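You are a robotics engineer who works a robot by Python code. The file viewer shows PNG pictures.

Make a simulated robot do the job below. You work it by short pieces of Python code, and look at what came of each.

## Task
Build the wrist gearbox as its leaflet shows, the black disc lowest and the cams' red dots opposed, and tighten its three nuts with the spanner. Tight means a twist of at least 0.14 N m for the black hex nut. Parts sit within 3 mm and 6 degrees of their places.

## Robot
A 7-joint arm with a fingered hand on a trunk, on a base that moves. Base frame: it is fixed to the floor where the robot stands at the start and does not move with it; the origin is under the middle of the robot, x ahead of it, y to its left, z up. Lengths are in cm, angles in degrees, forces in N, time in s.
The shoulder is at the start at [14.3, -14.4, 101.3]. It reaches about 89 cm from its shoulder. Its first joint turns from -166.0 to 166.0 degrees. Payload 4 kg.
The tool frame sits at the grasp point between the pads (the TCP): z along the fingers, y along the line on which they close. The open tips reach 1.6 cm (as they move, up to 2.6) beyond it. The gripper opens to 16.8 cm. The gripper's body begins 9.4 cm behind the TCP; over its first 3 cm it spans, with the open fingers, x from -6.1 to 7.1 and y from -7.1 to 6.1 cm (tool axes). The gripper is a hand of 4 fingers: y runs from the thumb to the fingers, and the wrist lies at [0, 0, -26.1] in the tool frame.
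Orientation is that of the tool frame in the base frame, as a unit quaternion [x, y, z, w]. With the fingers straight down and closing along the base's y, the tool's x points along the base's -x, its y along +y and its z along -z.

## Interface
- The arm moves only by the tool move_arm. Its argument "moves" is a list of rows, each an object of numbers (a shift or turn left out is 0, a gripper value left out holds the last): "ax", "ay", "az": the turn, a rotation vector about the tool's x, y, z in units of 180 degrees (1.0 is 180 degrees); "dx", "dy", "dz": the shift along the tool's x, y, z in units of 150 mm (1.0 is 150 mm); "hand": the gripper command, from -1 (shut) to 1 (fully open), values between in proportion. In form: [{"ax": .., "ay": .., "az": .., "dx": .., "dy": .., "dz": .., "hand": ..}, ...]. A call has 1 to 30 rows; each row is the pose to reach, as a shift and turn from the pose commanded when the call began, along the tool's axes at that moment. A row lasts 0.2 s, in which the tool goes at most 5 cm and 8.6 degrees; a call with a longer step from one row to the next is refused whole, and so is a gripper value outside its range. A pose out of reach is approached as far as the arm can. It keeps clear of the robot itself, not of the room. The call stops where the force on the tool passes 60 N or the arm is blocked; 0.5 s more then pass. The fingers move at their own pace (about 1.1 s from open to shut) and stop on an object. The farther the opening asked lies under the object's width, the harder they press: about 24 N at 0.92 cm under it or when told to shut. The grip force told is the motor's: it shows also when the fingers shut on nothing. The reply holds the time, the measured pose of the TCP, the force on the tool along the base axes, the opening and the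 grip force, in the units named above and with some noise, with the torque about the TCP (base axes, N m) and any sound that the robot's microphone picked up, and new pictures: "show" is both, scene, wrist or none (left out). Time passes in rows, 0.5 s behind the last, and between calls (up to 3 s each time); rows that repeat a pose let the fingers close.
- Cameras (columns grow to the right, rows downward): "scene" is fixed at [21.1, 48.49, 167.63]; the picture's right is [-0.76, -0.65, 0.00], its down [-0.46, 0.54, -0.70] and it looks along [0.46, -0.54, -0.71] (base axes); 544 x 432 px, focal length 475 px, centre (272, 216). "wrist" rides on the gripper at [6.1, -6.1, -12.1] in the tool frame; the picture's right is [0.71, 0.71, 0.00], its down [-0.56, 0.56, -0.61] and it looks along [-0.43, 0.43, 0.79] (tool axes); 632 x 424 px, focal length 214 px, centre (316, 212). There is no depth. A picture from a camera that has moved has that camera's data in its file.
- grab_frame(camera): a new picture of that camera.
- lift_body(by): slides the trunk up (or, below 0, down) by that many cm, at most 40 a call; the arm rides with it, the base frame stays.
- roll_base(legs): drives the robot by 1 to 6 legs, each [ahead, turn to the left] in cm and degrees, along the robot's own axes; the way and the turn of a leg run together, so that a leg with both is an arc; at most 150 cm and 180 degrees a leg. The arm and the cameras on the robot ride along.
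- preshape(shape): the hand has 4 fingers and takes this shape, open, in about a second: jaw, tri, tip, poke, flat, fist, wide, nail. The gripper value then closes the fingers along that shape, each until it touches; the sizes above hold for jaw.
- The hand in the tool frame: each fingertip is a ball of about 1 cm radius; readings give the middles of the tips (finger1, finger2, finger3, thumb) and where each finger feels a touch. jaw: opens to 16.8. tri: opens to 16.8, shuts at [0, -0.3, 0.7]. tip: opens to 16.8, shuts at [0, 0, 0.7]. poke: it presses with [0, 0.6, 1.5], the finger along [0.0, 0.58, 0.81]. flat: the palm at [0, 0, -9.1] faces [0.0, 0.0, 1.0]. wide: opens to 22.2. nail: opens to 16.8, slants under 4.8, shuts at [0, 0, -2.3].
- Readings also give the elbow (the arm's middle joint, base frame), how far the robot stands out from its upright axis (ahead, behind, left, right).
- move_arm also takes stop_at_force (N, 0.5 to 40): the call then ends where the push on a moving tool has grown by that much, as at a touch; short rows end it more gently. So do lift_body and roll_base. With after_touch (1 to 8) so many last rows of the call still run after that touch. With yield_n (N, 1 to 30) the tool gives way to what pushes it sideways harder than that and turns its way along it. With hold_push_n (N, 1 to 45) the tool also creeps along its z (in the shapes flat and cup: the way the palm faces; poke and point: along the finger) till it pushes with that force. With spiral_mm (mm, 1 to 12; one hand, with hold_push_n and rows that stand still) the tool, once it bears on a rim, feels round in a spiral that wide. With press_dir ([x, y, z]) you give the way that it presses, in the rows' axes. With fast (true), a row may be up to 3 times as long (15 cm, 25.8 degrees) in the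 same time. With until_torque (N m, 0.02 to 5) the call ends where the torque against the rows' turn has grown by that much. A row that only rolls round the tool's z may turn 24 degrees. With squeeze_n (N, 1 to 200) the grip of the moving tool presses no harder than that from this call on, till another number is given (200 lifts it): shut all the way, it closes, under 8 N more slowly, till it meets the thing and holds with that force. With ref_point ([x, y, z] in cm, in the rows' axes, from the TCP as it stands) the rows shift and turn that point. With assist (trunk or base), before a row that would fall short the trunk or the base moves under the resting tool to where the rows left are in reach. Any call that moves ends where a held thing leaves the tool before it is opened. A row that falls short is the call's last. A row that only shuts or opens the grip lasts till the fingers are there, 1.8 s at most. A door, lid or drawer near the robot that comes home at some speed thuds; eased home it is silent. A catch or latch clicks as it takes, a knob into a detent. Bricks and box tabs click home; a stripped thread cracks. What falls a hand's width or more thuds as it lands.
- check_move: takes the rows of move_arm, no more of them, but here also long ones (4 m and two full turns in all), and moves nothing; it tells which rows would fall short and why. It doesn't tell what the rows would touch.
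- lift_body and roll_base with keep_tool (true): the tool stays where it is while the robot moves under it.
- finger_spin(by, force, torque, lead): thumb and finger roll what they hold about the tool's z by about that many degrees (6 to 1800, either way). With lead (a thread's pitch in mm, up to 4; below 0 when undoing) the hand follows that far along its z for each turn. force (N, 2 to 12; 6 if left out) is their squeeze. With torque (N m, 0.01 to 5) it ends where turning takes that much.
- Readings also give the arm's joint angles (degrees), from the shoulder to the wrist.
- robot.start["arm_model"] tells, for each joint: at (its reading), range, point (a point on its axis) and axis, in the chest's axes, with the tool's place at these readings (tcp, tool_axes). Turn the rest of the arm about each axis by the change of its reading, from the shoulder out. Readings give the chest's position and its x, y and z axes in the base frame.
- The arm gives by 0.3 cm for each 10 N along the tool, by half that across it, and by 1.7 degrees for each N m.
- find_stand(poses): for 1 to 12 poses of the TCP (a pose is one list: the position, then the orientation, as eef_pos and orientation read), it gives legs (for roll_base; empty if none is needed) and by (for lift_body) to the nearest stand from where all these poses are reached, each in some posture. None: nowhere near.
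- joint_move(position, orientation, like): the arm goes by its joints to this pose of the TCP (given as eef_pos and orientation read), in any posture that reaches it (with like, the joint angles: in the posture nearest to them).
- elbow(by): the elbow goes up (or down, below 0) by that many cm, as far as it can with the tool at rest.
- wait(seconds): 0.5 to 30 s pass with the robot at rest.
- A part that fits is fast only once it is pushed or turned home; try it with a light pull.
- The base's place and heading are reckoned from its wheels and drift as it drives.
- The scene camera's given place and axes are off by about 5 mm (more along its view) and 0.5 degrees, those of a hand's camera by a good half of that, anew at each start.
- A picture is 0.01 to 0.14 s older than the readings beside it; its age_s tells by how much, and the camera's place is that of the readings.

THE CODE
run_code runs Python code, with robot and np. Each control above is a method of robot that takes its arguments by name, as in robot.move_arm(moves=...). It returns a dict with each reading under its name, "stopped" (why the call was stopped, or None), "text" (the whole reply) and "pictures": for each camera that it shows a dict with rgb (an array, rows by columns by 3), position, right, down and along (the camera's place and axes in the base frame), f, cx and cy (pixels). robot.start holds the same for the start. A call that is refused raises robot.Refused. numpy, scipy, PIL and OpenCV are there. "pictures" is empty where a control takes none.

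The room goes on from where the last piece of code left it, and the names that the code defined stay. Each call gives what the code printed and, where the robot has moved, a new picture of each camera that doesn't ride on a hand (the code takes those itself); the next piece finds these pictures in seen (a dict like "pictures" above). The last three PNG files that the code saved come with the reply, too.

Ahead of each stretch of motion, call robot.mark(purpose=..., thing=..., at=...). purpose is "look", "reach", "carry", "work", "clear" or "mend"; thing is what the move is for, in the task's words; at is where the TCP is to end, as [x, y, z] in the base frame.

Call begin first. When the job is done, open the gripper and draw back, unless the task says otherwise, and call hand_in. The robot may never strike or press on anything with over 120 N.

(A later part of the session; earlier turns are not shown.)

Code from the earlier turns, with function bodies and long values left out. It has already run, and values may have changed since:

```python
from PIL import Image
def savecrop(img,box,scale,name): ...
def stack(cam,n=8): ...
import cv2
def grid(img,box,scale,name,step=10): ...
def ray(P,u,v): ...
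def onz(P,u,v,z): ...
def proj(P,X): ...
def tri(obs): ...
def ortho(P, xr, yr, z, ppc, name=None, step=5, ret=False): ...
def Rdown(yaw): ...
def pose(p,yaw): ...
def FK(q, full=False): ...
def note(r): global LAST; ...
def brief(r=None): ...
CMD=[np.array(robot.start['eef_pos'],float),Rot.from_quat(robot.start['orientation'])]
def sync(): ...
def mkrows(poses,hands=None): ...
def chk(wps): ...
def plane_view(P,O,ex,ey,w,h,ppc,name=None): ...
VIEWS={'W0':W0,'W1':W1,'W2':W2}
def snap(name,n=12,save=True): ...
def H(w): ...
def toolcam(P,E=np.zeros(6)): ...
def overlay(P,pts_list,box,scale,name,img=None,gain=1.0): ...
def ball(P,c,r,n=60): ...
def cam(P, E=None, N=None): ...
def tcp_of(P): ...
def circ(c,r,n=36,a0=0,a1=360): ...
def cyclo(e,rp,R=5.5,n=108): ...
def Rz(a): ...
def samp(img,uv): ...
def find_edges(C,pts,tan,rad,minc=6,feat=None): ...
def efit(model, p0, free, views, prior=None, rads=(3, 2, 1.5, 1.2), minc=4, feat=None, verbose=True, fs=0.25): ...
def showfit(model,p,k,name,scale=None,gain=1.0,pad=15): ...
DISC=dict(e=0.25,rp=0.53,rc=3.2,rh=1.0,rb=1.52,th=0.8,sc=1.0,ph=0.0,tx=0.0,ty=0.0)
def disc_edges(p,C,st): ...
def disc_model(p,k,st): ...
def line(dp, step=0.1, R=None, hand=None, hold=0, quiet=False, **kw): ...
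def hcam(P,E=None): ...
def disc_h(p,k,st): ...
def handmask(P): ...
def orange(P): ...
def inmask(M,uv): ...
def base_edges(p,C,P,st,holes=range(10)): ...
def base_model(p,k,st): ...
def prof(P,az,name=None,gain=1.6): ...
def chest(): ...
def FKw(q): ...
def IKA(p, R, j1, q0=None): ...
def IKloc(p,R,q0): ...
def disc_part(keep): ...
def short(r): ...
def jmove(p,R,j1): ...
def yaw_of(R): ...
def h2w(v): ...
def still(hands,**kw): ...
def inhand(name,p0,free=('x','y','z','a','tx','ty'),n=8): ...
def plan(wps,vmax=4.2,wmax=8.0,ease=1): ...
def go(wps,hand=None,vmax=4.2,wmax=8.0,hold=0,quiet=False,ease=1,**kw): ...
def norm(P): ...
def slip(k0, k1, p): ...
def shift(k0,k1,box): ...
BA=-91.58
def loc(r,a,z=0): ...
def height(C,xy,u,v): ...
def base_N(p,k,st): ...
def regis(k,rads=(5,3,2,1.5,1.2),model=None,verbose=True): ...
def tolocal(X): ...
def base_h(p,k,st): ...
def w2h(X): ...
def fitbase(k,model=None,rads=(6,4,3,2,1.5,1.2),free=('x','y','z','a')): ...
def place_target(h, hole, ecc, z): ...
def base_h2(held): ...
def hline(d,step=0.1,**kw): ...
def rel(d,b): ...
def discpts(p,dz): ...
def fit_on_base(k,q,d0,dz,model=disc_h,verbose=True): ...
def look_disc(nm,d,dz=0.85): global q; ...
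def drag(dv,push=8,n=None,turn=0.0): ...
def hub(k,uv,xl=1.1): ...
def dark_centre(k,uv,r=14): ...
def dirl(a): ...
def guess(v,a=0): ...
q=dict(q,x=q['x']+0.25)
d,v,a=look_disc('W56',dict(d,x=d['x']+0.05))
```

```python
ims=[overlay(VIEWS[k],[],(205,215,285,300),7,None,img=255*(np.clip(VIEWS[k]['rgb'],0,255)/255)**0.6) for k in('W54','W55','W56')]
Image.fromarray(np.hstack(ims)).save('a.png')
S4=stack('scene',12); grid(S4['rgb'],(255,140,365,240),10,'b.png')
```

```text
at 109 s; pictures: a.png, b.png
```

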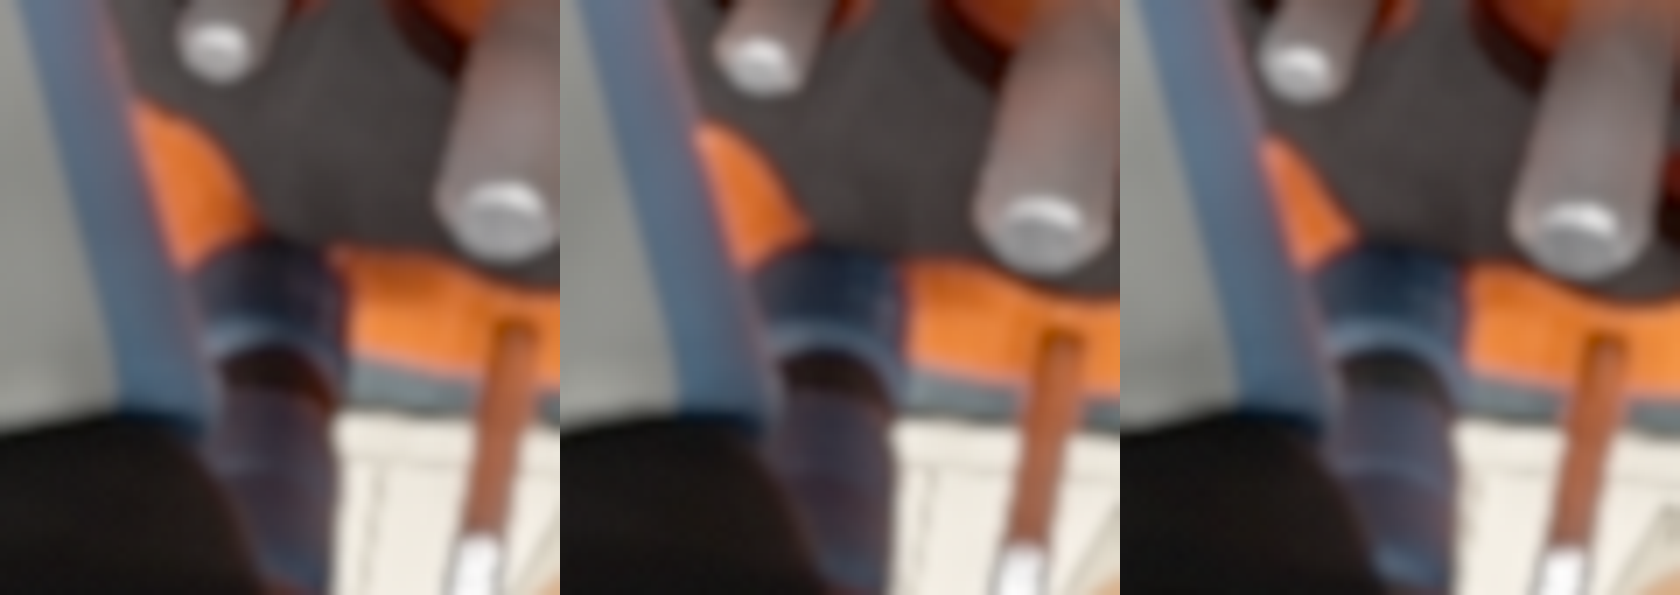

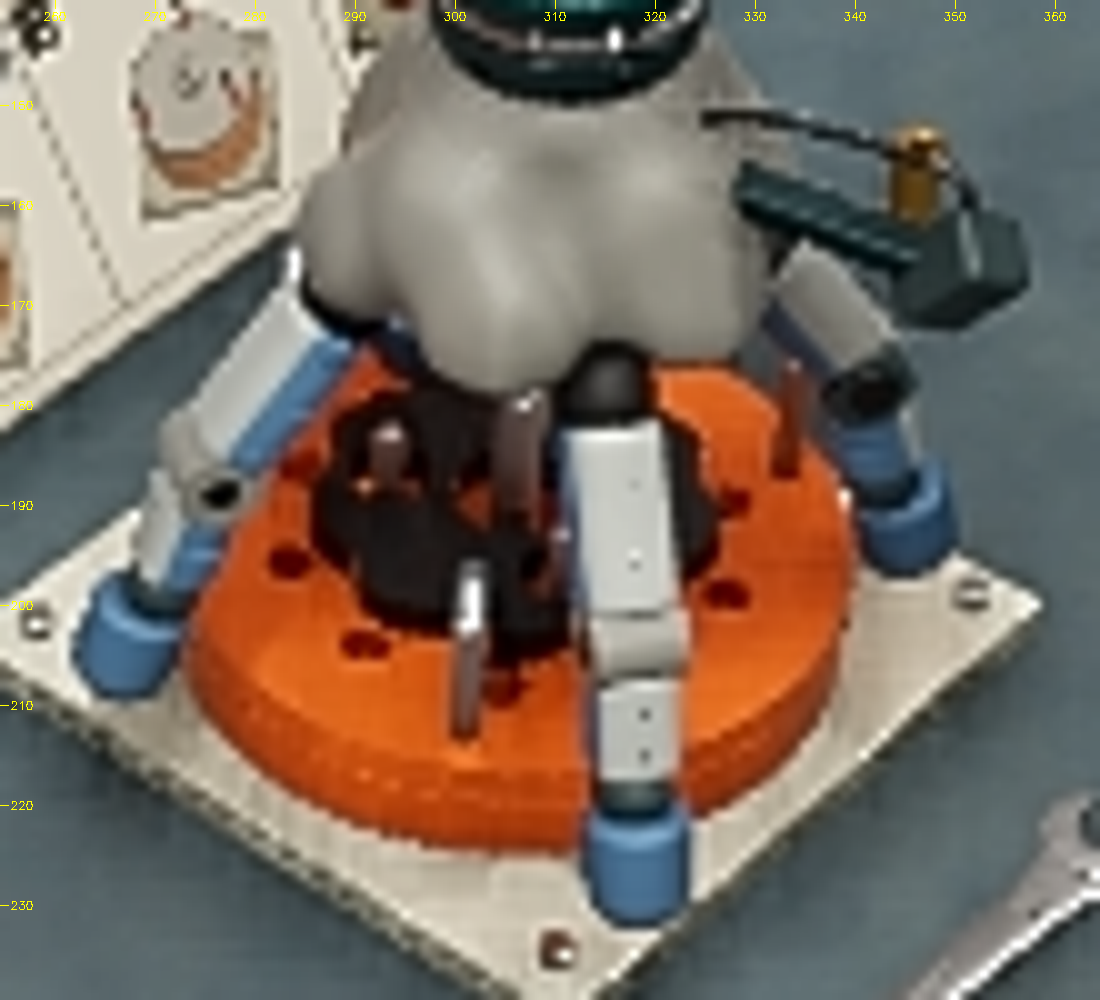

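```python
r=hline((-0.3,0.03,0),0.1)
q=dict(q,x=q['x']+0.25); d,v,a=look_disc('W57',dict(d,x=d['x']+0.15))
print('disc in hand',d['x'],d['y'],'left to go, hand axes',Rz(q['a'])@np.array([0.245-v[0],-v[1],0]),r['fingertips'])
```

```text
t 110.3 pos [67.26, -19.8, 91.92] yaw -36.6 tilt 0.4 F [1.4, -0.2, 0.8] T [-0.08, -0.11, 0.1] w 16.71 ff 0.0 stop None q [91.1, -85.2, 8.6, 122.8, 0.5, 48.5, -59.5]
    touch: [-, -, [-8.96, -0.15, 0.88], -]
    joints allow a turn about the tool's z of: [230.0, -110.0]
    stops so far: 1, the hardest at 87 N
W57 cam in tool [  6.14  -5.99 -11.97] by cmd [  6.48  -5.95 -12.13] tips [[9.46, -0.01, 0.66], [-0.06, 9.39, 0.7], [-9.39, -0.03, 0.67], [0.06, -9.24, 0.62]]
x=3.857(0.005) y=-0.802(0.007) z=-1.977(0.011) a=-55.296(0.067) | n [117] rms 0.27
x=4.185(0.004) y=-0.910(0.004) a=-57.075(0.100) sc=0.966(0.001) | n [168] rms 0.28
  disc on housing: offset [0.275, 0.208] turn -1.78
disc in hand 4.185281455670963 -0.9099296790424908 left to go, hand axes [-0.19 -0.09  0.  ] [[9.46, -0.01, 0.66], [-0.06, 9.39, 0.7], [-9.39, -0.03, 0.67], [0.06, -9.24, 0.62]]
at 110 s; pictures: scene
```

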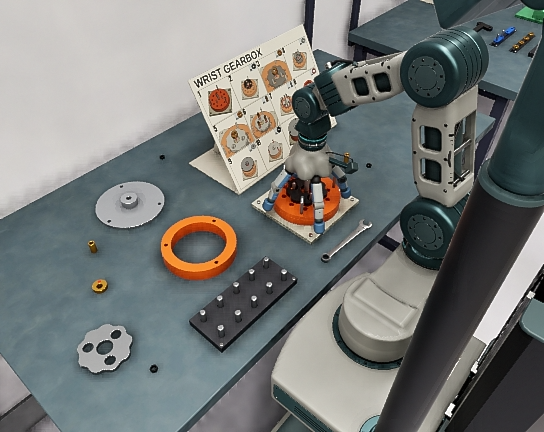

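```python
def hpath(ds,step=0.3,**kw):
    M=Rz(yaw_of(CMD[1])); p0=CMD[0].copy()
    return go([(p0+M@np.asarray(x,float),CMD[1]) for x in ds],vmax=step,ease=0,**kw)
r=hpath([(0.75,0,-0.03),(0.75,-1.25,-0.05),(-0.02,-1.15,-0.06)],0.35)
q=dict(q,x=q['x']+0.02,y=q['y']+1.15); d,v,a=look_disc('W58',dict(d,y=d['y']+1.15))
print('disc in hand',d['x'],d['y'],'left to go, hand axes',Rz(q['a'])@np.array([0.245-v[0],-v[1],0]))
```

```text
t 112.4 pos [66.55, -20.85, 91.67] yaw -36.8 tilt 0.4 F [0.9, -2.3, 0.6] T [0.06, -0.08, -0.03] w 16.72 ff 0.1 stop None q [92.0, -84.3, 8.3, 123.5, 0.6, 48.2, -61.1]
    touch: [-, -, [-9.19, 0.09, 0.66], -]
    joints allow a turn about the tool's z of: [230.0, -110.0]
    stops so far: 1, the hardest at 87 N
W58 cam in tool [  6.02  -5.91 -12.  ] by cmd [  6.28  -5.96 -11.99] tips [[9.46, -0.01, 0.66], [-0.06, 9.39, 0.7], [-9.63, 0.01, 0.65], [0.06, -9.24, 0.62]]
x=3.857(0.005) y=0.400(0.007) z=-1.819(0.011) a=-54.976(0.061) | n [128] rms 0.27
x=4.148(0.004) y=0.319(0.004) a=-56.209(0.104) sc=0.970(0.001) | n [190] rms 0.29
  disc on housing: offset [0.234, 0.192] turn -1.23
disc in hand 4.147996838142225 0.3188226944442826 left to go, hand axes [-0.15 -0.12  0.  ]
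at 112 s; pictures: scene
```

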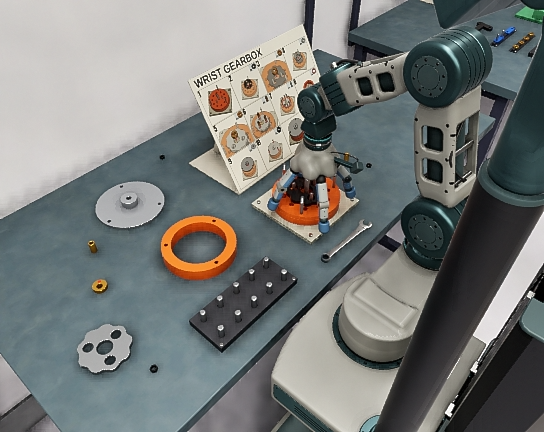

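```python
r=hline((-0.18,0.04,0),0.09)
q=dict(q,x=q['x']+0.18); d,v,a=look_disc('W59',d)
print('disc in hand',d['x'],d['y'],'left to go, hand axes',Rz(q['a'])@np.array([0.245-v[0],-v[1],0]))
```

```text
t 113.5 pos [66.55, -20.55, 91.6] yaw -36.8 tilt 0.3 F [0.7, -0.3, 0.2] T [-0.02, -0.01, -0.04] w 16.71 ff 0.0 stop None q [92.0, -84.7, 7.9, 123.9, 0.5, 48.1, -60.7]
    touch: [-, -, [-8.83, 0.23, 0.68], -]
    joints allow a turn about the tool's z of: [230.0, -110.0]
    stops so far: 1, the hardest at 87 N
W59 cam in tool [  6.11  -6.13 -12.16] by cmd [  6.4   -6.01 -12.05] tips [[9.46, -0.01, 0.66], [-0.06, 9.39, 0.7], [-9.44, -0.01, 0.6], [0.06, -9.24, 0.62]]
x=4.101(0.005) y=0.299(0.007) z=-1.843(0.011) a=-54.973(0.070) | n [119] rms 0.27
x=4.020(0.005) y=0.562(0.004) a=-49.419(0.100) sc=0.969(0.001) | n [191] rms 0.31
  disc on housing: offset [-0.261, 0.085] turn 5.55
disc in hand 4.020444843246852 0.5617053055996365 left to go, hand axes [ 0.22 -0.46  0.  ]
at 114 s; pictures: scene
```

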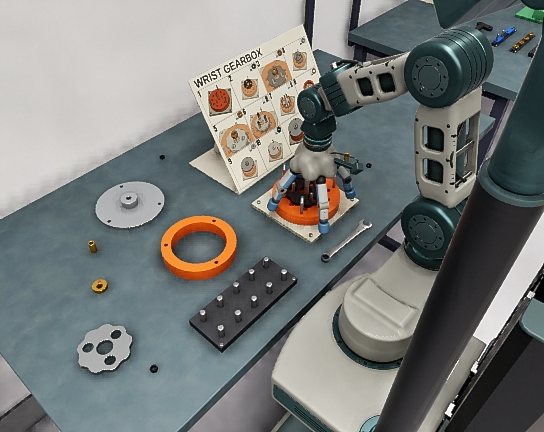

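```python
BCc=h2w([q['x'],q['y'],q['z']]); print(BCc); BCc=np.array([69.95,-22.78,89.9])
dcw=BCc+Rz(BA)@np.array([v[0],v[1],0]); yw=BA+45+a
def pinch_tcp(dc,yw,along=0.2,dist=5.62): return dc-Rz(yw)@np.array([-0.7071*dist+0.7071*along,-0.7071*dist-0.7071*along,0])
T=pinch_tcp(dcw,yw); print(T,yw)
robot.mark(purpose='mend',thing='black disc',at=[float(T[0]),float(T[1]),91.7])
p0=CMD[0].copy()
go([(p0+Rz(-36.8)@np.array([0.8,0,0.5]),CMD[1]),((67.3,-21.1,97.3),CMD[1]),((T[0],T[1],97.3),Rdown(yw))],vmax=3,quiet=True)
go([((T[0],T[1],93.3),Rdown(yw))],hand=H(15.8),vmax=2.5)
q,d=guess(v,a); d,v,a=look_disc('W60',d)
print('disc in hand',d['x'],d['y'],d['z'],d['a'])
savecrop(VIEWS['W60']['rgb'],(0,0,632,424),2,'wrist.png')
```

```text
[ 70.13 -22.95  89.85]
[ 75.63 -21.93  89.9 ] -41.02555352229278
t 116.3 pos [75.57, -21.8, 93.31] yaw -41.0 tilt 0.2 F [0.0, 0.1, -1.0] T [-0.01, 0.0, -0.02] w 16.26 ff 5.3 stop None q [86.5, -78.4, 20.5, 103.4, 0.0, 55.9, -56.9]
    joints allow a turn about the tool's z of: [230.0, -110.0]
    stops so far: 1, the hardest at 87 N
W60 cam in tool [  6.12  -6.08 -11.89] by cmd [  6.29  -6.04 -11.87] tips [[8.61, -0.04, 0.91], [-0.08, 8.61, 0.91], [-8.45, 0.05, 0.91], [0.01, -8.56, 0.78]]
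x=-3.533(0.004) y=-4.393(0.005) z=-3.350(0.008) a=-50.368(0.061) | n [108] rms 0.31
x=-3.658(0.003) y=-4.174(0.002) a=-44.994(0.060) sc=0.969(0.001) | n [187] rms 0.28
  disc on housing: offset [-0.249, 0.044] turn 5.37
disc in hand -3.6578304271809094 -4.173645993600708 -2.500156131432197 -44.9940671087178
at 116 s; pictures: scene, wrist.png
```

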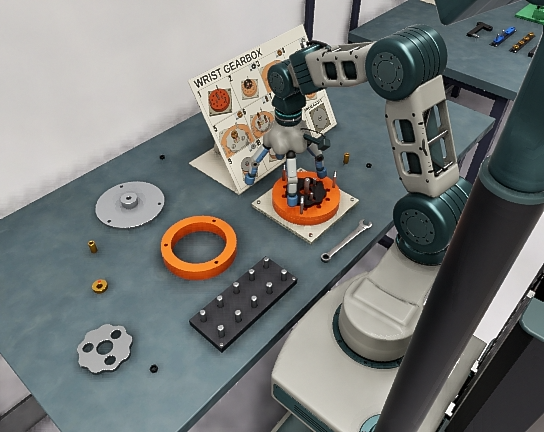

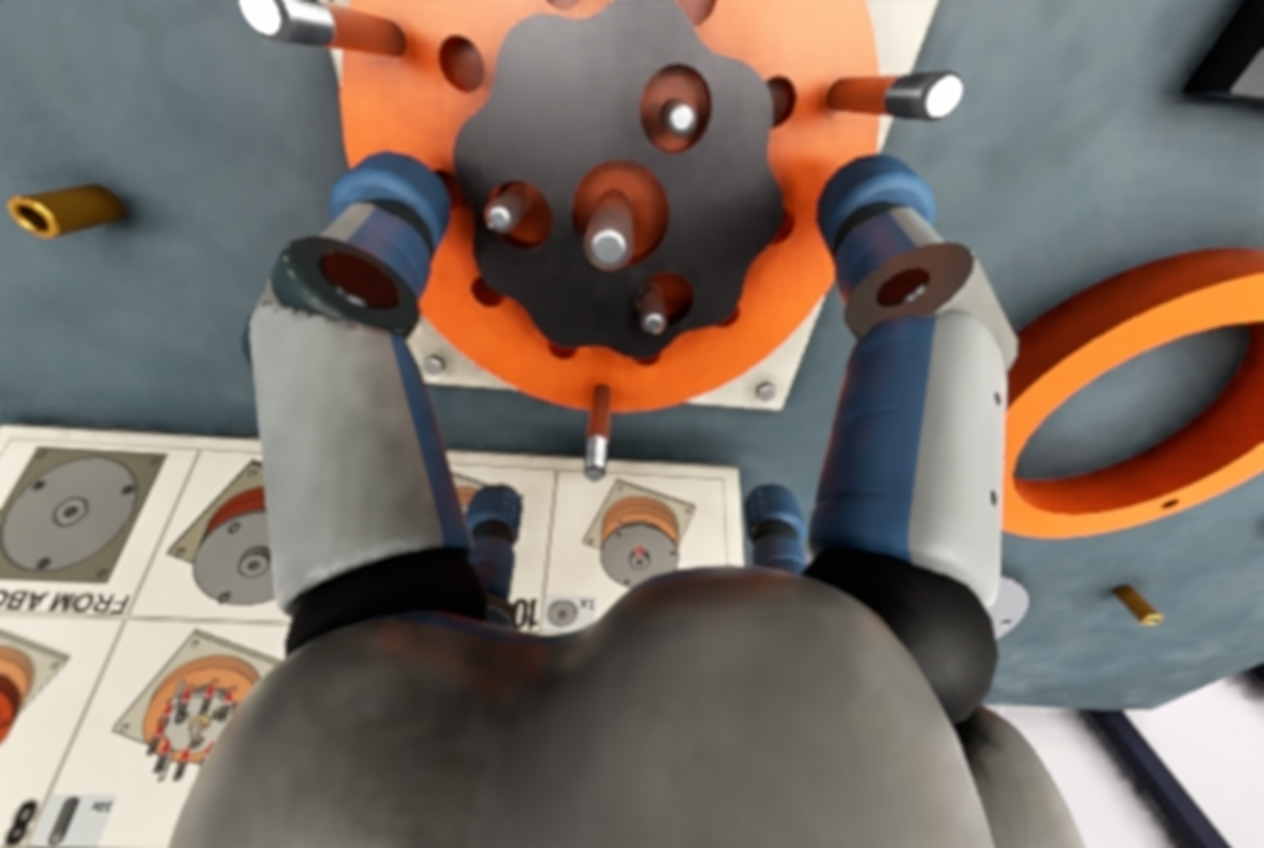

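```python
TH=0.9
r=hline((0.17,-0.05,-1.42),0.5,hand=H(15.2))
q=dict(q,x=q['x']-0.17,z=q['z']+1.42); d,v,a=look_disc('W61',dict(d,x=d['x']-0.17),TH); print(r['fingertips'],'disc in hand',d['x'],d['y'],d['z'])
r=still([H(13.3)]*3,squeeze_n=10); print(r['fingertips'])
d,v,a=look_disc('W62',d,TH); print('disc in hand',d['x'],d['y'],d['z'])
savecrop(VIEWS['W62']['rgb'],(0,0,632,424),2,'wrist.png')
```

```text
t 117.2 pos [75.5, -21.92, 91.95] yaw -41.0 tilt 0.2 F [0.0, -0.2, 0.1] T [0.0, 0.03, -0.04] w 15.16 ff 0.0 stop None q [86.5, -78.2, 22.0, 104.1, 0.0, 53.7, -57.1]
    joints allow a turn about the tool's z of: [230.0, -110.0]
    stops so far: 1, the hardest at 87 N
W61 cam in tool [  6.1   -6.01 -11.87] by cmd [  6.42  -6.06 -11.91] tips [[8.5, 0.0, 0.69], [-0.03, 8.53, 0.64], [-8.54, 0.07, 0.7], [-0.01, -8.57, 0.62]]
x=-3.682(0.004) y=-4.337(0.004) z=-2.012(0.007) a=-50.450(0.045) | n [119] rms 0.32
x=-3.825(0.002) y=-4.131(0.002) a=-44.951(0.057) sc=0.965(0.000) | n [180] rms 0.29
  disc on housing: offset [-0.25, 0.021] turn 5.50
[[8.5, 0.0, 0.69], [-0.03, 8.53, 0.64], [-8.54, 0.07, 0.7], [-0.01, -8.57, 0.62]] disc in hand -3.8250958383509506 -4.131056006073009 -1.1117134579320518
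t 118.9 pos [75.64, -21.88, 92.09] yaw -41.2 tilt 0.1 F [1.2, 0.8, 4.7] T [-0.09, 0.24, -0.09] w 12.47 ff 1.5 stop None q [86.1, -78.0, 21.9, 103.7, 0.2, 54.5, -57.0]
    mean force: [0.46, 0.23, 3.0]
    touch: [[6.76, -0.5, 1.11], -, -, [-0.02, -6.95, 1.18]]
    joints allow a turn about the tool's z of: [230.0, -110.0]
    stops so far: 1, the hardest at 87 N
[[7.05, 0.06, 0.78], [0.08, 6.73, 0.78], [-6.81, 0.04, 0.74], [-0.11, -7.0, 0.73]]
W62 cam in tool [  6.21  -5.99 -12.12] by cmd [  6.44  -5.85 -12.34] tips [[7.05, 0.06, 0.78], [0.08, 6.73, 0.78], [-6.81, 0.04, 0.74], [-0.11, -7.0, 0.73]]
x=-3.645(0.004) y=-4.407(0.004) z=-2.301(0.007) a=-50.350(0.060) | n [90] rms 0.31
x=-3.882(0.003) y=-4.284(0.003) a=-43.935(0.064) sc=0.967(0.001) | n [176] rms 0.29
  disc on housing: offset [-0.246, -0.103] turn 6.41
disc in hand -3.881861109746885 -4.283721431994184 -1.4012936590876532
at 119 s; pictures: scene, wrist.png
```

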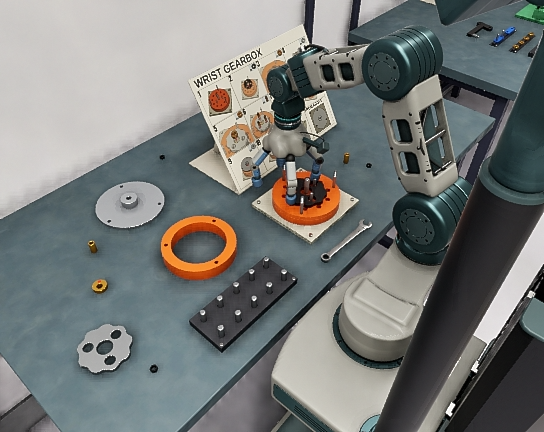

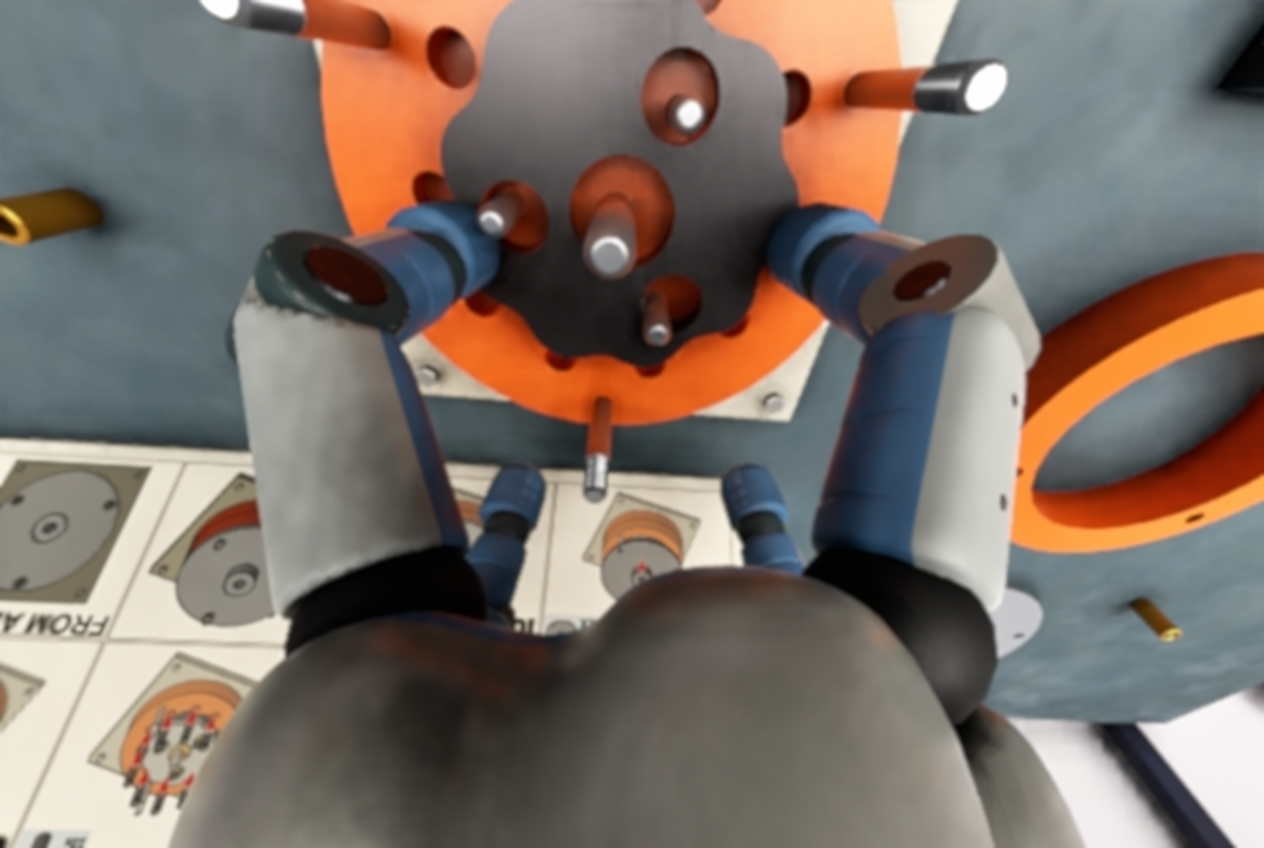

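```python
r=hline((-0.05,-0.1,0.0),0.5,hand=H(15.2),hold=1,quiet=True)
r=still([None]*5,hold_push_n=6); print(r['fingertips'])
d,v,a=look_disc('W63',dict(d),TH); print('disc in hand',d['x'],d['y'],d['z'])
```

```text
t 121.3 pos [75.55, -22.05, 91.44] yaw -41.1 tilt 0.4 F [0.3, -0.5, 8.5] T [0.04, 0.49, 0.01] w 15.21 ff 0.0 stop None q [86.2, -77.5, 22.8, 104.0, -0.2, 53.6, -57.2]
    mean force: [0.42, -0.41, 4.28]
    touch: [[8.77, -0.03, 1.53], -, -, [-0.25, -9.22, 1.36]]
    joints allow a turn about the tool's z of: [230.0, -110.0]
    stops so far: 1, the hardest at 87 N
[[8.6, -0.01, 0.71], [-0.02, 8.62, 0.74], [-8.59, 0.07, 0.66], [-0.07, -8.64, 0.58]]
W63 cam in tool [  6.18  -6.08 -12.  ] by cmd [  6.24  -6.02 -11.61] tips [[8.6, -0.01, 0.71], [-0.02, 8.62, 0.74], [-8.59, 0.07, 0.66], [-0.07, -8.64, 0.58]]
x=-3.633(0.004) y=-4.150(0.004) z=-1.545(0.006) a=-50.331(0.045) | n [113] rms 0.31
x=-3.892(0.002) y=-4.041(0.002) a=-43.949(0.059) sc=0.967(0.000) | n [180] rms 0.29
  disc on housing: offset [-0.249, -0.13] turn 6.38
disc in hand -3.892453680263266 -4.041153861701695 -0.644593498141505
at 121 s; pictures: scene
```

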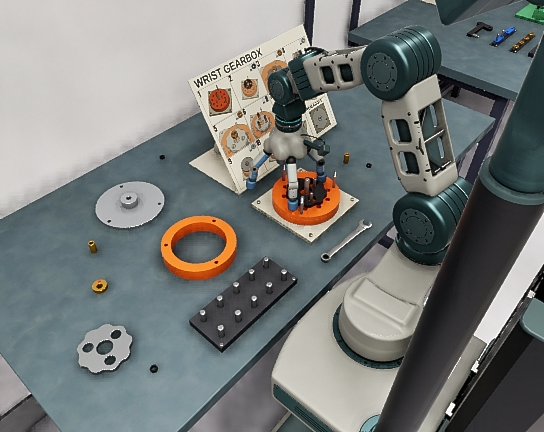

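```python
r=still([H(13.6)]*4,hold_push_n=5,squeeze_n=8); print(r['fingertips'])
d,v,a=look_disc('W64',d,TH); print('disc in hand',d['x'],d['y'],d['z'])
savecrop(VIEWS['W64']['rgb'],(0,0,632,424),2,'wrist.png')
```

```text
t 122.6 pos [75.59, -22.32, 91.63] yaw -41.2 tilt 0.4 F [3.4, -5.0, 5.1] T [0.15, 0.44, 0.03] w 12.38 ff 2.4 stop None q [85.9, -77.3, 22.8, 103.6, 0.2, 54.0, -57.4]
    mean force: [0.52, -1.29, 6.29]
    touch: [[6.92, -0.5, 0.82], -, -, [0.25, -7.01, 0.72]]
    joints allow a turn about the tool's z of: [230.0, -110.0]
    stops so far: 1, the hardest at 87 N
[[6.69, 0.04, 0.79], [-0.03, 6.36, 0.78], [-6.4, 0.01, 0.82], [0.0, -7.36, 0.68]]
W64 cam in tool [  6.03  -6.02 -12.08] by cmd [  5.89  -6.13 -11.88] tips [[6.69, 0.04, 0.79], [-0.03, 6.36, 0.78], [-6.4, 0.01, 0.82], [0.0, -7.36, 0.68]]
x=-3.921(0.004) y=-4.147(0.004) z=-1.743(0.006) a=-50.300(0.055) | n [94] rms 0.30
x=-3.965(0.003) y=-4.160(0.002) a=-39.644(0.066) sc=0.970(0.001) | n [171] rms 0.30
  disc on housing: offset [-0.019, -0.042] turn 10.66
disc in hand -3.965075793242387 -4.160026496519894 -0.8429962692765817
at 123 s; pictures: scene, wrist.png
```

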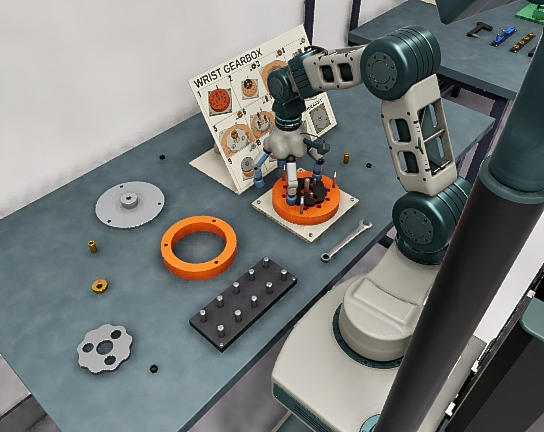

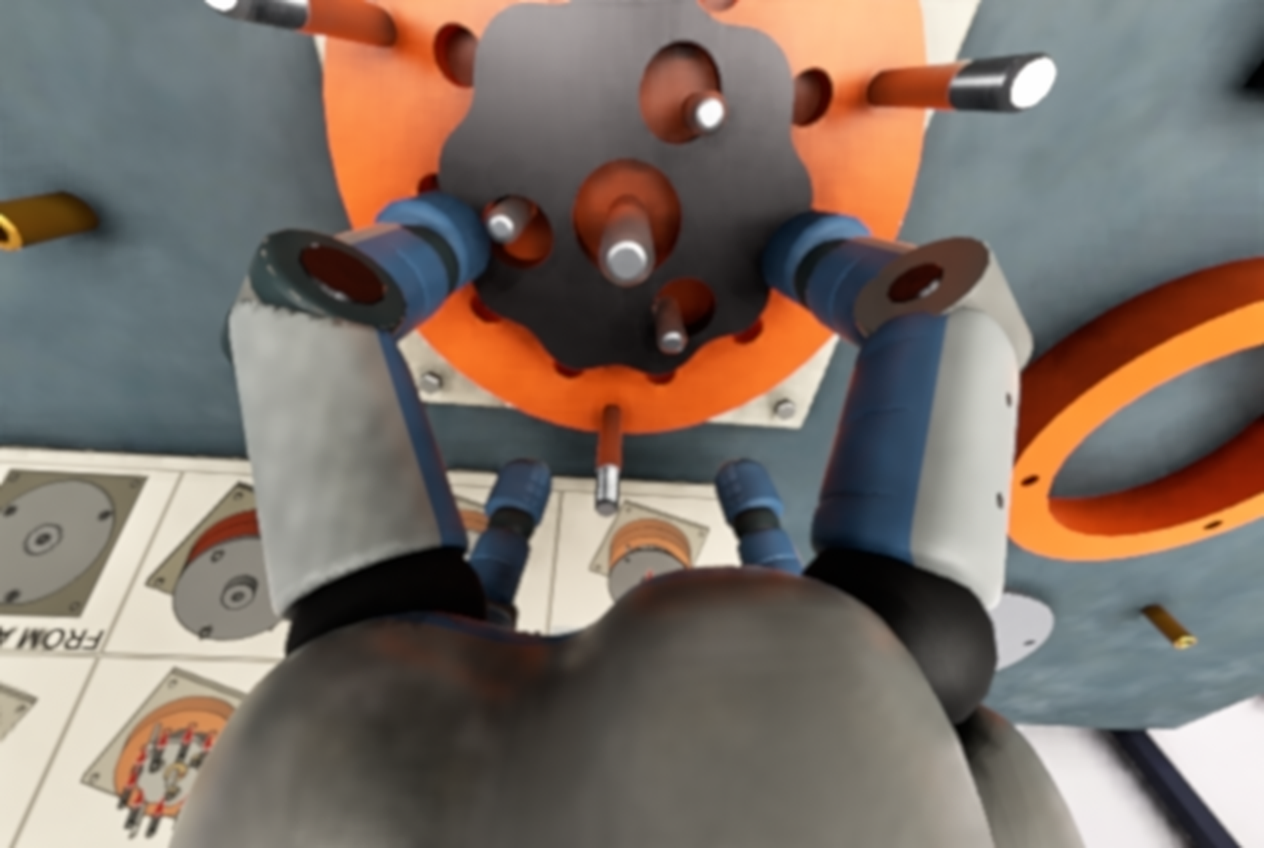

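```python
def turn_about(c,ang,dv,n,**kw):
    # turn the hand by ang about the hand-frame point c and shift by dv (hand axes); rows relative to the commanded pose
    rows=[]
    for i in range(1,n+1):
        f=i/n; t=np.asarray(c,float)-Rz(ang*f)@np.asarray(c,float)+f*np.asarray(dv,float)
        rows.append(dict(dx=float(-t[0]/15),dy=float(t[1]/15),dz=float(-t[2]/15),az=float(-ang*f/180)))
    r=note(robot.move_arm(moves=rows,**kw)); brief(); sync(); return r
def moved(p,c,ang,dv):
    t=np.asarray(c,float)-Rz(ang)@np.asarray(c,float)+dv; X=Rz(-ang)@(np.array([p['x'],p['y'],0])-t); return dict(p,x=X[0],y=X[1],a=p['a']-ang)
c=[d['x'],d['y'],0]; dv=Rz(q['a'])@np.array([0.5,0.0,0])
r=turn_about(c,-7.0,dv,7,hold_push_n=3); print(r['fingertips'])
q=moved(q,c,-7.0,dv); d,v,a=look_disc('W65',d,TH); print('disc in hand',d['x'],d['y'],d['z'])
savecrop(VIEWS['W65']['rgb'],(0,0,632,424),2,'wrist.png')
```

```text
t 124.5 pos [76.0, -23.16, 91.75] yaw -47.8 tilt 0.6 F [21.9, 2.3, 12.6] T [0.22, -3.83, -0.68] w 12.1 ff 1.0 stop None q [85.9, -75.9, 22.8, 103.2, 0.1, 53.5, -52.1]
    touch: [[6.63, -0.18, 0.69], -, -, [0.37, -6.89, 0.62]]
    joints allow a turn about the tool's z of: [220.0, -120.0]
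    stops so far: 1, the hardest at 87 N
[[7.1, 0.01, 0.57], [0.01, 6.79, 0.65], [-6.68, -0.02, 0.72], [0.0, -7.16, 0.76]]
W65 cam in tool [  6.16  -5.92 -11.98] by cmd [  6.16  -5.92 -11.98] tips [[7.1, 0.01, 0.57], [0.01, 6.79, 0.65], [-6.68, -0.02, 0.72], [0.0, -7.16, 0.76]]
x=-4.457(0.005) y=-4.293(0.006) z=-1.798(0.006) a=-43.962(0.097) | n [81] rms 0.33
x=-3.937(0.005) y=-4.204(0.004) a=-39.405(0.104) sc=0.964(0.001) | n [71] rms 0.34
  disc on housing: offset [0.312, 0.425] turn 4.56
disc in hand -3.9366839908447773 -4.204129012157405 -0.8980531998831479
at 125 s; pictures: scene, wrist.png
```

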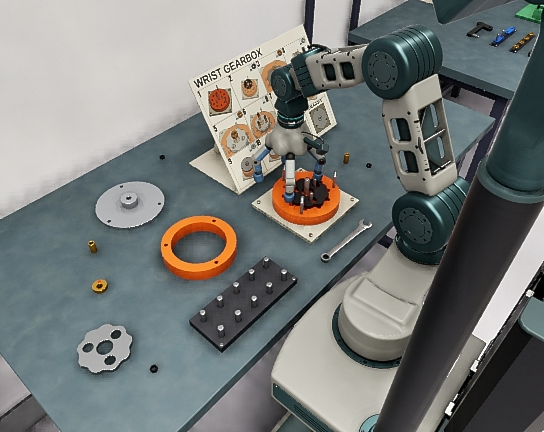

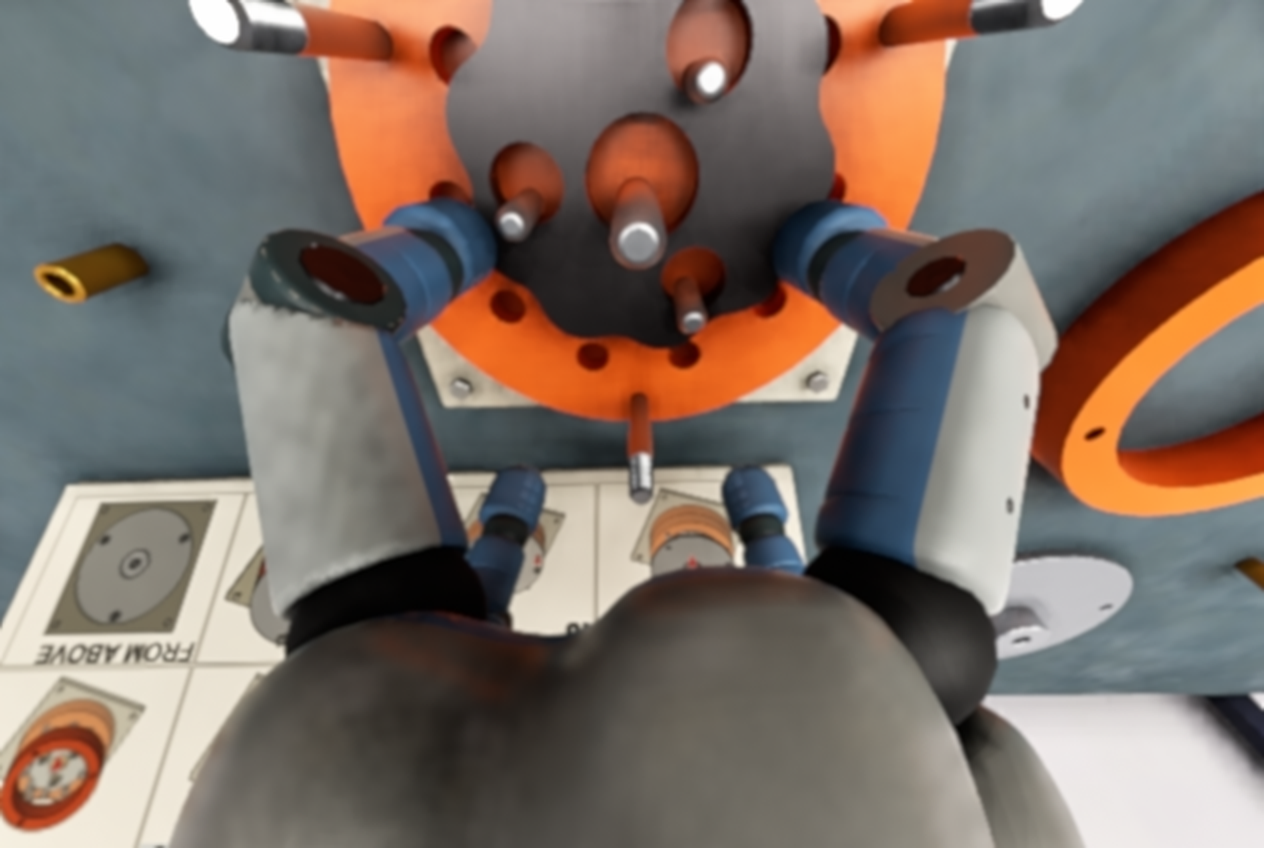

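```python
r=hline((0,0,0.6),0.3,hand=H(15.3),hold=2)
sync()
d,v,a=look_disc('W66',dict(d,x=-4.6,y=-4.8,a=-44),TH); print('disc in hand',d['x'],d['y'],d['z'])
showfit(disc_h,d,'W66','a.png',scale=5,gain=1.4)
```

```text
t 125.5 pos [75.46, -23.28, 91.95] yaw -48.2 tilt 0.2 F [0.5, 0.9, 0.4] T [0.02, 0.03, 0.0] w 15.34 ff 0.1 stop None q [86.3, -76.1, 21.9, 104.0, 0.1, 54.0, -52.1]
    mean force: [0.03, 0.18, 0.16]
    joints allow a turn about the tool's z of: [220.0, -120.0]
    stops so far: 1, the hardest at 87 N
W66 cam in tool [  6.29  -6.07 -12.09] by cmd [  6.29  -6.07 -12.09] tips [[8.59, 0.02, 0.69], [0.02, 8.53, 0.59], [-8.62, -0.02, 0.68], [-0.01, -8.58, 0.68]]
x=-3.942(0.005) y=-3.710(0.005) z=-2.161(0.007) a=-43.525(0.062) | n [109] rms 0.29
x=-4.535(0.004) y=-4.781(0.005) a=-45.758(0.109) sc=0.959(0.001) | n [55] rms 0.36
  disc on housing: offset [0.308, -1.185] turn -2.23
disc in hand -4.534941126091456 -4.7809616218503965 -1.2605598642145623
at 126 s; pictures: scene, a.png
```

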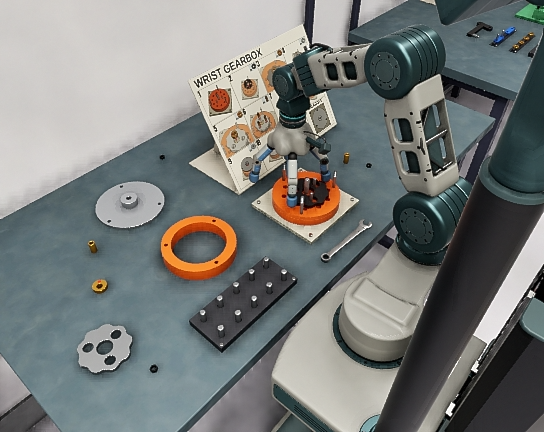

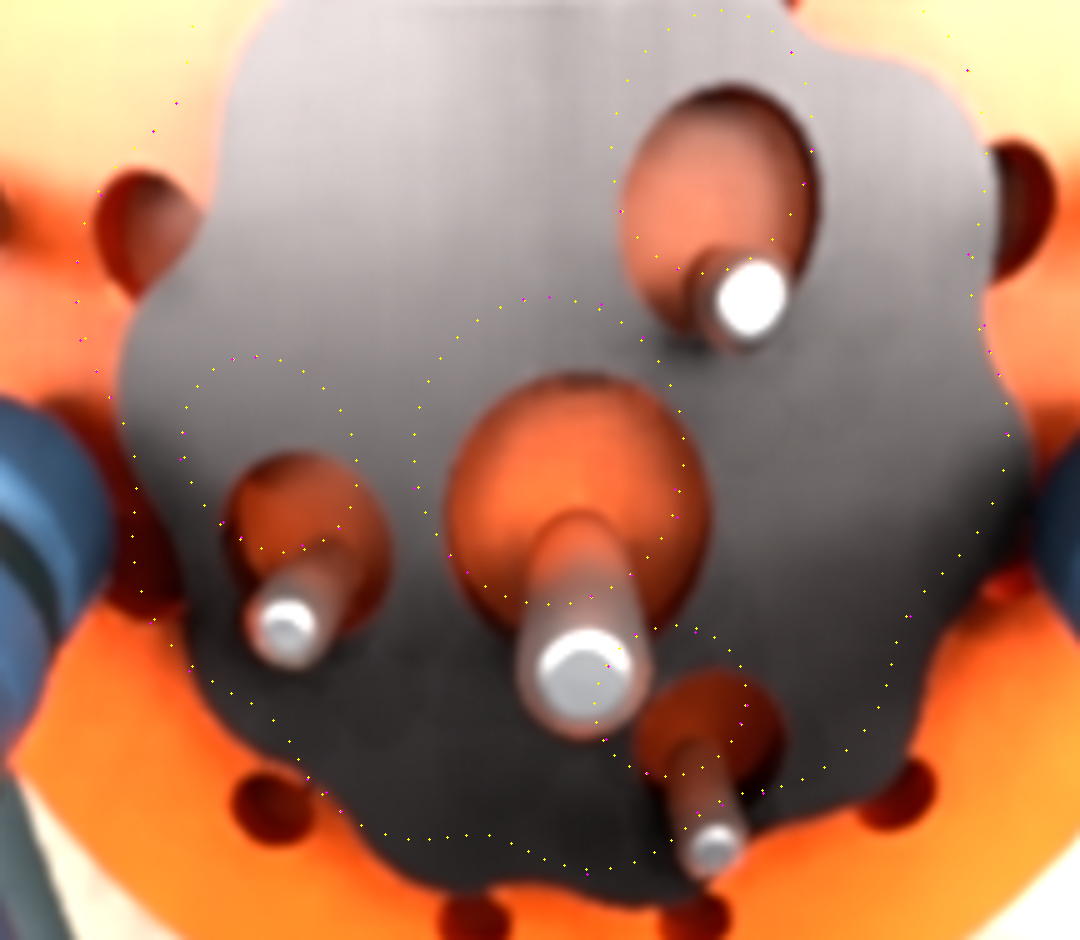

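```python
def gradmag(P):
    if '_gm' not in P:
        im=cv2.GaussianBlur(np.asarray(P['rgb']).astype(np.float32),(0,0),0.8); im=np.sqrt(np.maximum(im,0))
        P['_gx']=np.gradient(im,axis=1); P['_gy']=np.gradient(im,axis=0); P['_gm']=1
    return P['_gx'],P['_gy']
def score(P,C,pts,tan):
    gx,gy=gradmag(P); uv=proj(C,pts); t=proj(C,pts+0.01*tan)-uv; t/=np.linalg.norm(t,axis=1)[:,None]
    u=np.clip(uv[:,0].round().astype(int),0,631); w=np.clip(uv[:,1].round().astype(int),0,423)
    g=np.linalg.norm(gx[w,u]*t[:,1:2]-gy[w,u]*t[:,0:1],axis=1); return np.minimum(g,0.8).mean()
def search_disc(k,q,dz,ph=0.0,span=0.65,aspan=12,c0=(0,0)):
    P=VIEWS[k]; C=hcam(P); best=(-1,)
    for aa in np.arange(-aspan,aspan+0.1,2):
        d0=dict(DISC,x=q['x'],y=q['y'],z=q['z']+dz,a=q['a']+aa,sc=0.968,ph=ph); pts,tan,_,_=disc_edges(d0,C,None)
        for x in np.arange(-span,span+0.01,0.1):
            for y in np.arange(-span,span+0.01,0.1):
                s_=score(P,C,pts+[x,y,0],tan)
                if s_>best[0]: best=(s_,dict(d0,x=d0['x']+x,y=d0['y']+y))
    return best[1]
for k in ('W66',):
    d=search_disc(k,q,TH); d,v,a=fit_on_base(k,q,d,TH)
showfit(disc_h,d,'W66','a.png',scale=5,gain=1.4)
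```

```text
x=-4.300(0.002) y=-4.097(0.002) a=-41.316(0.058) sc=0.969(0.000) | n [174] rms 0.28
  disc on housing: offset [0.008, -0.527] turn 2.21
at 126 s; pictures: a.png
```

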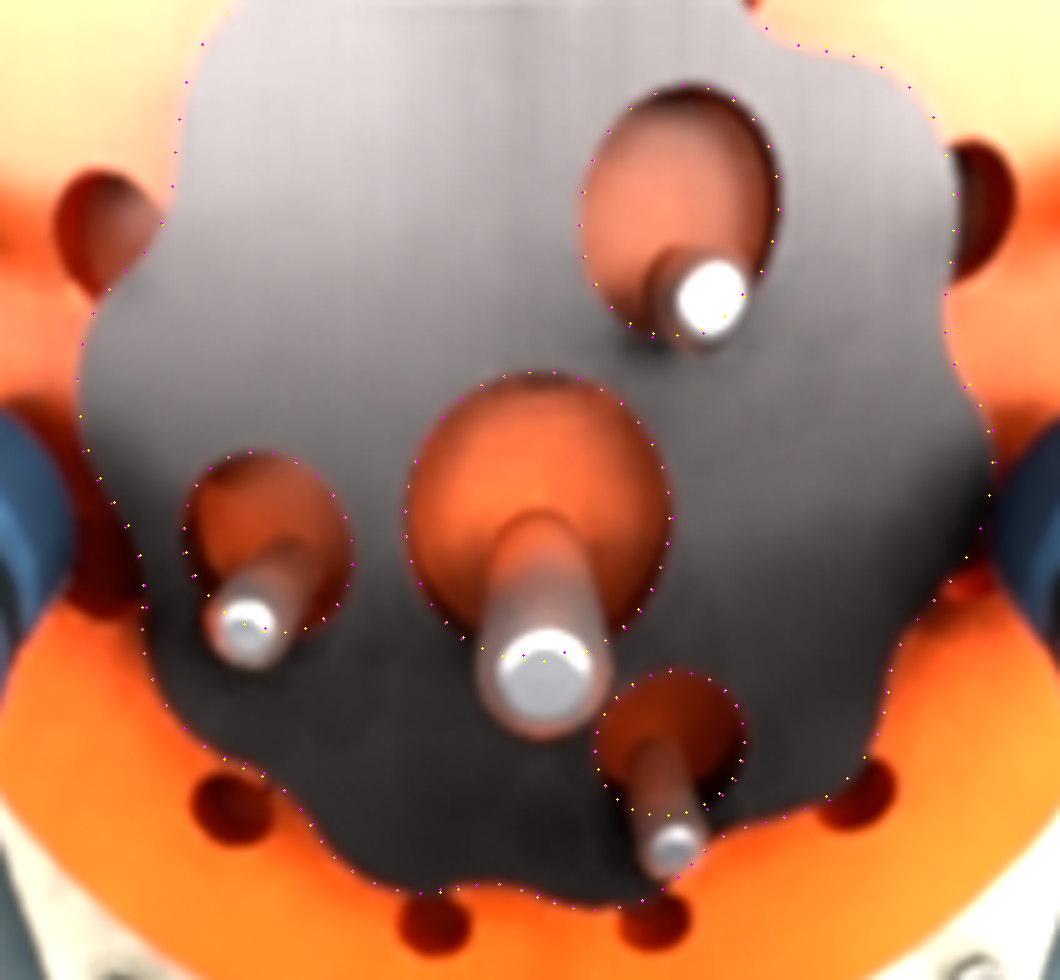

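```python
BCc=np.array([69.98,-22.8,89.85])
dcw=BCc+Rz(BA)@np.array([v[0],v[1],0]); yw=BA-0.1+45+a
T=dcw-Rz(yw)@np.array([0.17,-0.17,0]); print(T,yw)
robot.mark(purpose='mend',thing='black disc',at=[float(T[0]),float(T[1]),91.7])
go([((CMD[0][0],CMD[0][1],97.2),CMD[1]),((T[0]+1,T[1],97.3),Rdown(yw))],vmax=3,quiet=True)
go([((T[0],T[1],97.2),Rdown(yw))],hand=H(10.9),hold=2,quiet=True)
go([((T[0],T[1],93.0),Rdown(yw))],vmax=2.0)
q,d=guess(v,a); d,v,a=look_disc('W67',d,TH)
print('disc in hand',d['x'],d['y'],d['z'],d['a'])
```

```text
[ 69.45 -22.55  89.85] -44.47097193844977
t 129.2 pos [69.6, -22.45, 93.14] yaw -44.3 tilt 0.1 F [0.5, 0.1, -0.2] T [0.03, -0.04, -0.01] w 10.97 ff 0.2 stop None q [91.5, -81.3, 12.1, 115.0, 0.0, 53.0, -55.6]
    joints allow a turn about the tool's z of: [230.0, -110.0]
    stops so far: 1, the hardest at 87 N
W67 cam in tool [  6.21  -6.15 -11.91] by cmd [  6.14  -5.98 -12.07] tips [[6.27, 0.01, 0.68], [-0.03, 6.37, 0.8], [-6.44, 0.04, 0.69], [0.04, -6.44, 0.72]]
x=0.693(0.006) y=0.083(0.005) z=-3.268(0.009) a=-47.129(0.064) | n [121] rms 0.30
x=0.313(0.003) y=-0.272(0.004) a=-45.072(0.085) sc=0.968(0.001) | n [189] rms 0.28
  disc on housing: offset [0.002, -0.519] turn 2.06
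disc in hand 0.31346493740844716 -0.2717344235123064 -2.368060463197023 -45.07241041516422
at 129 s; pictures: scene
```

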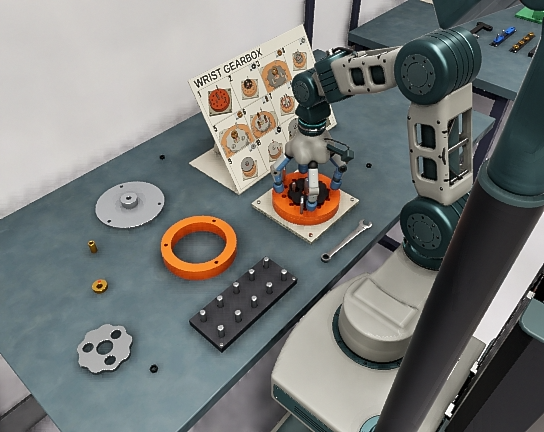

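```python
r=hline((0.1,-0.13,-1.3),0.45,quiet=True)
r=still([None]*2+[-1]*8,hold_push_n=6,squeeze_n=6); print(r['fingertips'])
q=dict(q,x=q['x']-0.1,y=q['y']+0.13,z=q['z']+1.4); d,v,a=look_disc('W68',dict(d,x=d['x']-0.1,y=d['y']+0.13),TH); print('disc in hand',d['x'],d['y'],d['z'],d['a'])
```

```text
t 132.5 pos [69.36, -22.67, 91.62] yaw -44.4 tilt 0.0 F [0.1, -1.1, 6.9] T [0.02, 0.02, -0.06] w 8.84 ff 5.9 stop None q [91.6, -80.9, 13.8, 116.0, -0.1, 50.2, -56.1]
    mean force: [-0.17, -0.47, 5.59]
    touch: [[5.24, -0.02, 0.9], [0.05, 5.06, 0.91], [-4.81, 0.21, 0.6], [0.08, -5.06, 0.91]]
    joints allow a turn about the tool's z of: [230.0, -110.0]
    stops so far: 1, the hardest at 87 N
[[5.51, 0.12, 0.55], [-0.03, 5.36, 0.63], [-5.17, -0.03, 0.57], [-0.01, -5.33, 0.62]]
W68 cam in tool [  6.05  -6.1  -12.01] by cmd [  6.12  -6.13 -11.93] tips [[5.51, 0.12, 0.55], [-0.03, 5.36, 0.63], [-5.17, -0.03, 0.57], [-0.01, -5.33, 0.62]]
x=0.467(0.005) y=0.330(0.004) z=-1.844(0.008) a=-47.030(0.074) | n [101] rms 0.28
x=0.066(0.004) y=-0.005(0.004) a=-44.918(0.089) sc=0.970(0.001) | n [173] rms 0.30
  disc on housing: offset [-0.028, -0.522] turn 2.11
disc in hand 0.06609936007250039 -0.005226883578705584 -0.9440913781981389 -44.91839760836365
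at 133 s; pictures: scene
```

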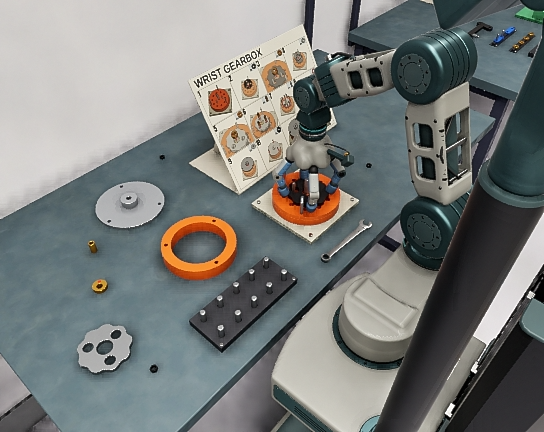

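```python
r=still([H(10.6)]*2,squeeze_n=6); sync()
d,v,a=look_disc('W69',d,TH)
BCc=0.5*BCc+0.5*h2w([q['x'],q['y'],q['z']]); print(BCc)
dcw=BCc+Rz(BA)@np.array([v[0],v[1],0]); yw=BA-0.1+60+a
T=dcw+dirl(60+a)*(8.6-4.62-0.85-0.45); print(T,yw)
go([((CMD[0][0],CMD[0][1],97.2),CMD[1]),((T[0],T[1],97.3),Rdown(yw))],vmax=3,quiet=True)
go([((T[0],T[1],97.2),Rdown(yw))],hand=H(15.3),hold=1,quiet=True)
go([((T[0],T[1],92.2),Rdown(yw))],vmax=2.0)
q,d=guess(v,a); d,v,a=look_disc('W70',d,TH)
print('disc in hand',d['x'],d['y'],d['z'],d['a'])
savecrop(VIEWS['W70']['rgb'],(0,0,632,424),2,'wrist.png')
```

```text
t 134.1 pos [69.35, -22.67, 91.61] yaw -44.3 tilt 0.2 F [-0.8, -0.3, 0.0] T [-0.03, -0.04, 0.01] w 10.54 ff 0.1 stop None q [91.5, -80.9, 13.7, 116.0, 0.0, 50.3, -56.2]
    mean force: [0.23, -0.1, 0.43]
    joints allow a turn about the tool's z of: [230.0, -110.0]
    stops so far: 1, the hardest at 87 N
W69 cam in tool [  6.07  -6.07 -12.02] by cmd [  6.07  -6.07 -12.02] tips [[6.27, -0.03, 0.72], [-0.02, 6.29, 0.7], [-6.2, -0.05, 0.6], [-0.02, -6.21, 0.58]]
x=0.462(0.005) y=0.335(0.005) z=-1.816(0.008) a=-47.152(0.063) | n [106] rms 0.28
x=0.063(0.003) y=-0.004(0.004) a=-45.202(0.086) sc=0.969(0.001) | n [189] rms 0.30
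  disc on housing: offset [-0.022, -0.523] turn 1.95
[ 69.95 -22.78  89.82]
[ 71.75 -24.06  89.82] -29.72953905558301
t 137.9 pos [71.67, -24.02, 92.03] yaw -29.8 tilt 0.2 F [0.4, -0.3, -0.5] T [0.01, 0.03, -0.01] w 15.29 ff 0.0 stop None q [88.0, -76.0, 16.2, 111.9, 0.5, 51.9, -72.5]
    joints allow a turn about the tool's z of: [250.0, -100.0]
    stops so far: 1, the hardest at 87 N
W70 cam in tool [  6.12  -6.02 -11.9 ] by cmd [  6.23  -5.97 -11.75] tips [[8.62, 0.04, 0.74], [0.01, 8.58, 0.76], [-8.62, 0.0, 0.68], [0.04, -8.6, 0.74]]
x=-2.175(0.003) y=0.198(0.003) z=-2.147(0.006) a=-61.731(0.049) | n [166] rms 0.24
x=-2.653(0.003) y=-0.012(0.003) a=-59.731(0.081) sc=0.969(0.001) | n [186] rms 0.30
  disc on housing: offset [-0.041, -0.521] turn 2.00
disc in hand -2.653381683850668 -0.01175974633842968 -1.246917115750191 -59.730587284454174
at 138 s; pictures: scene, wrist.png
```

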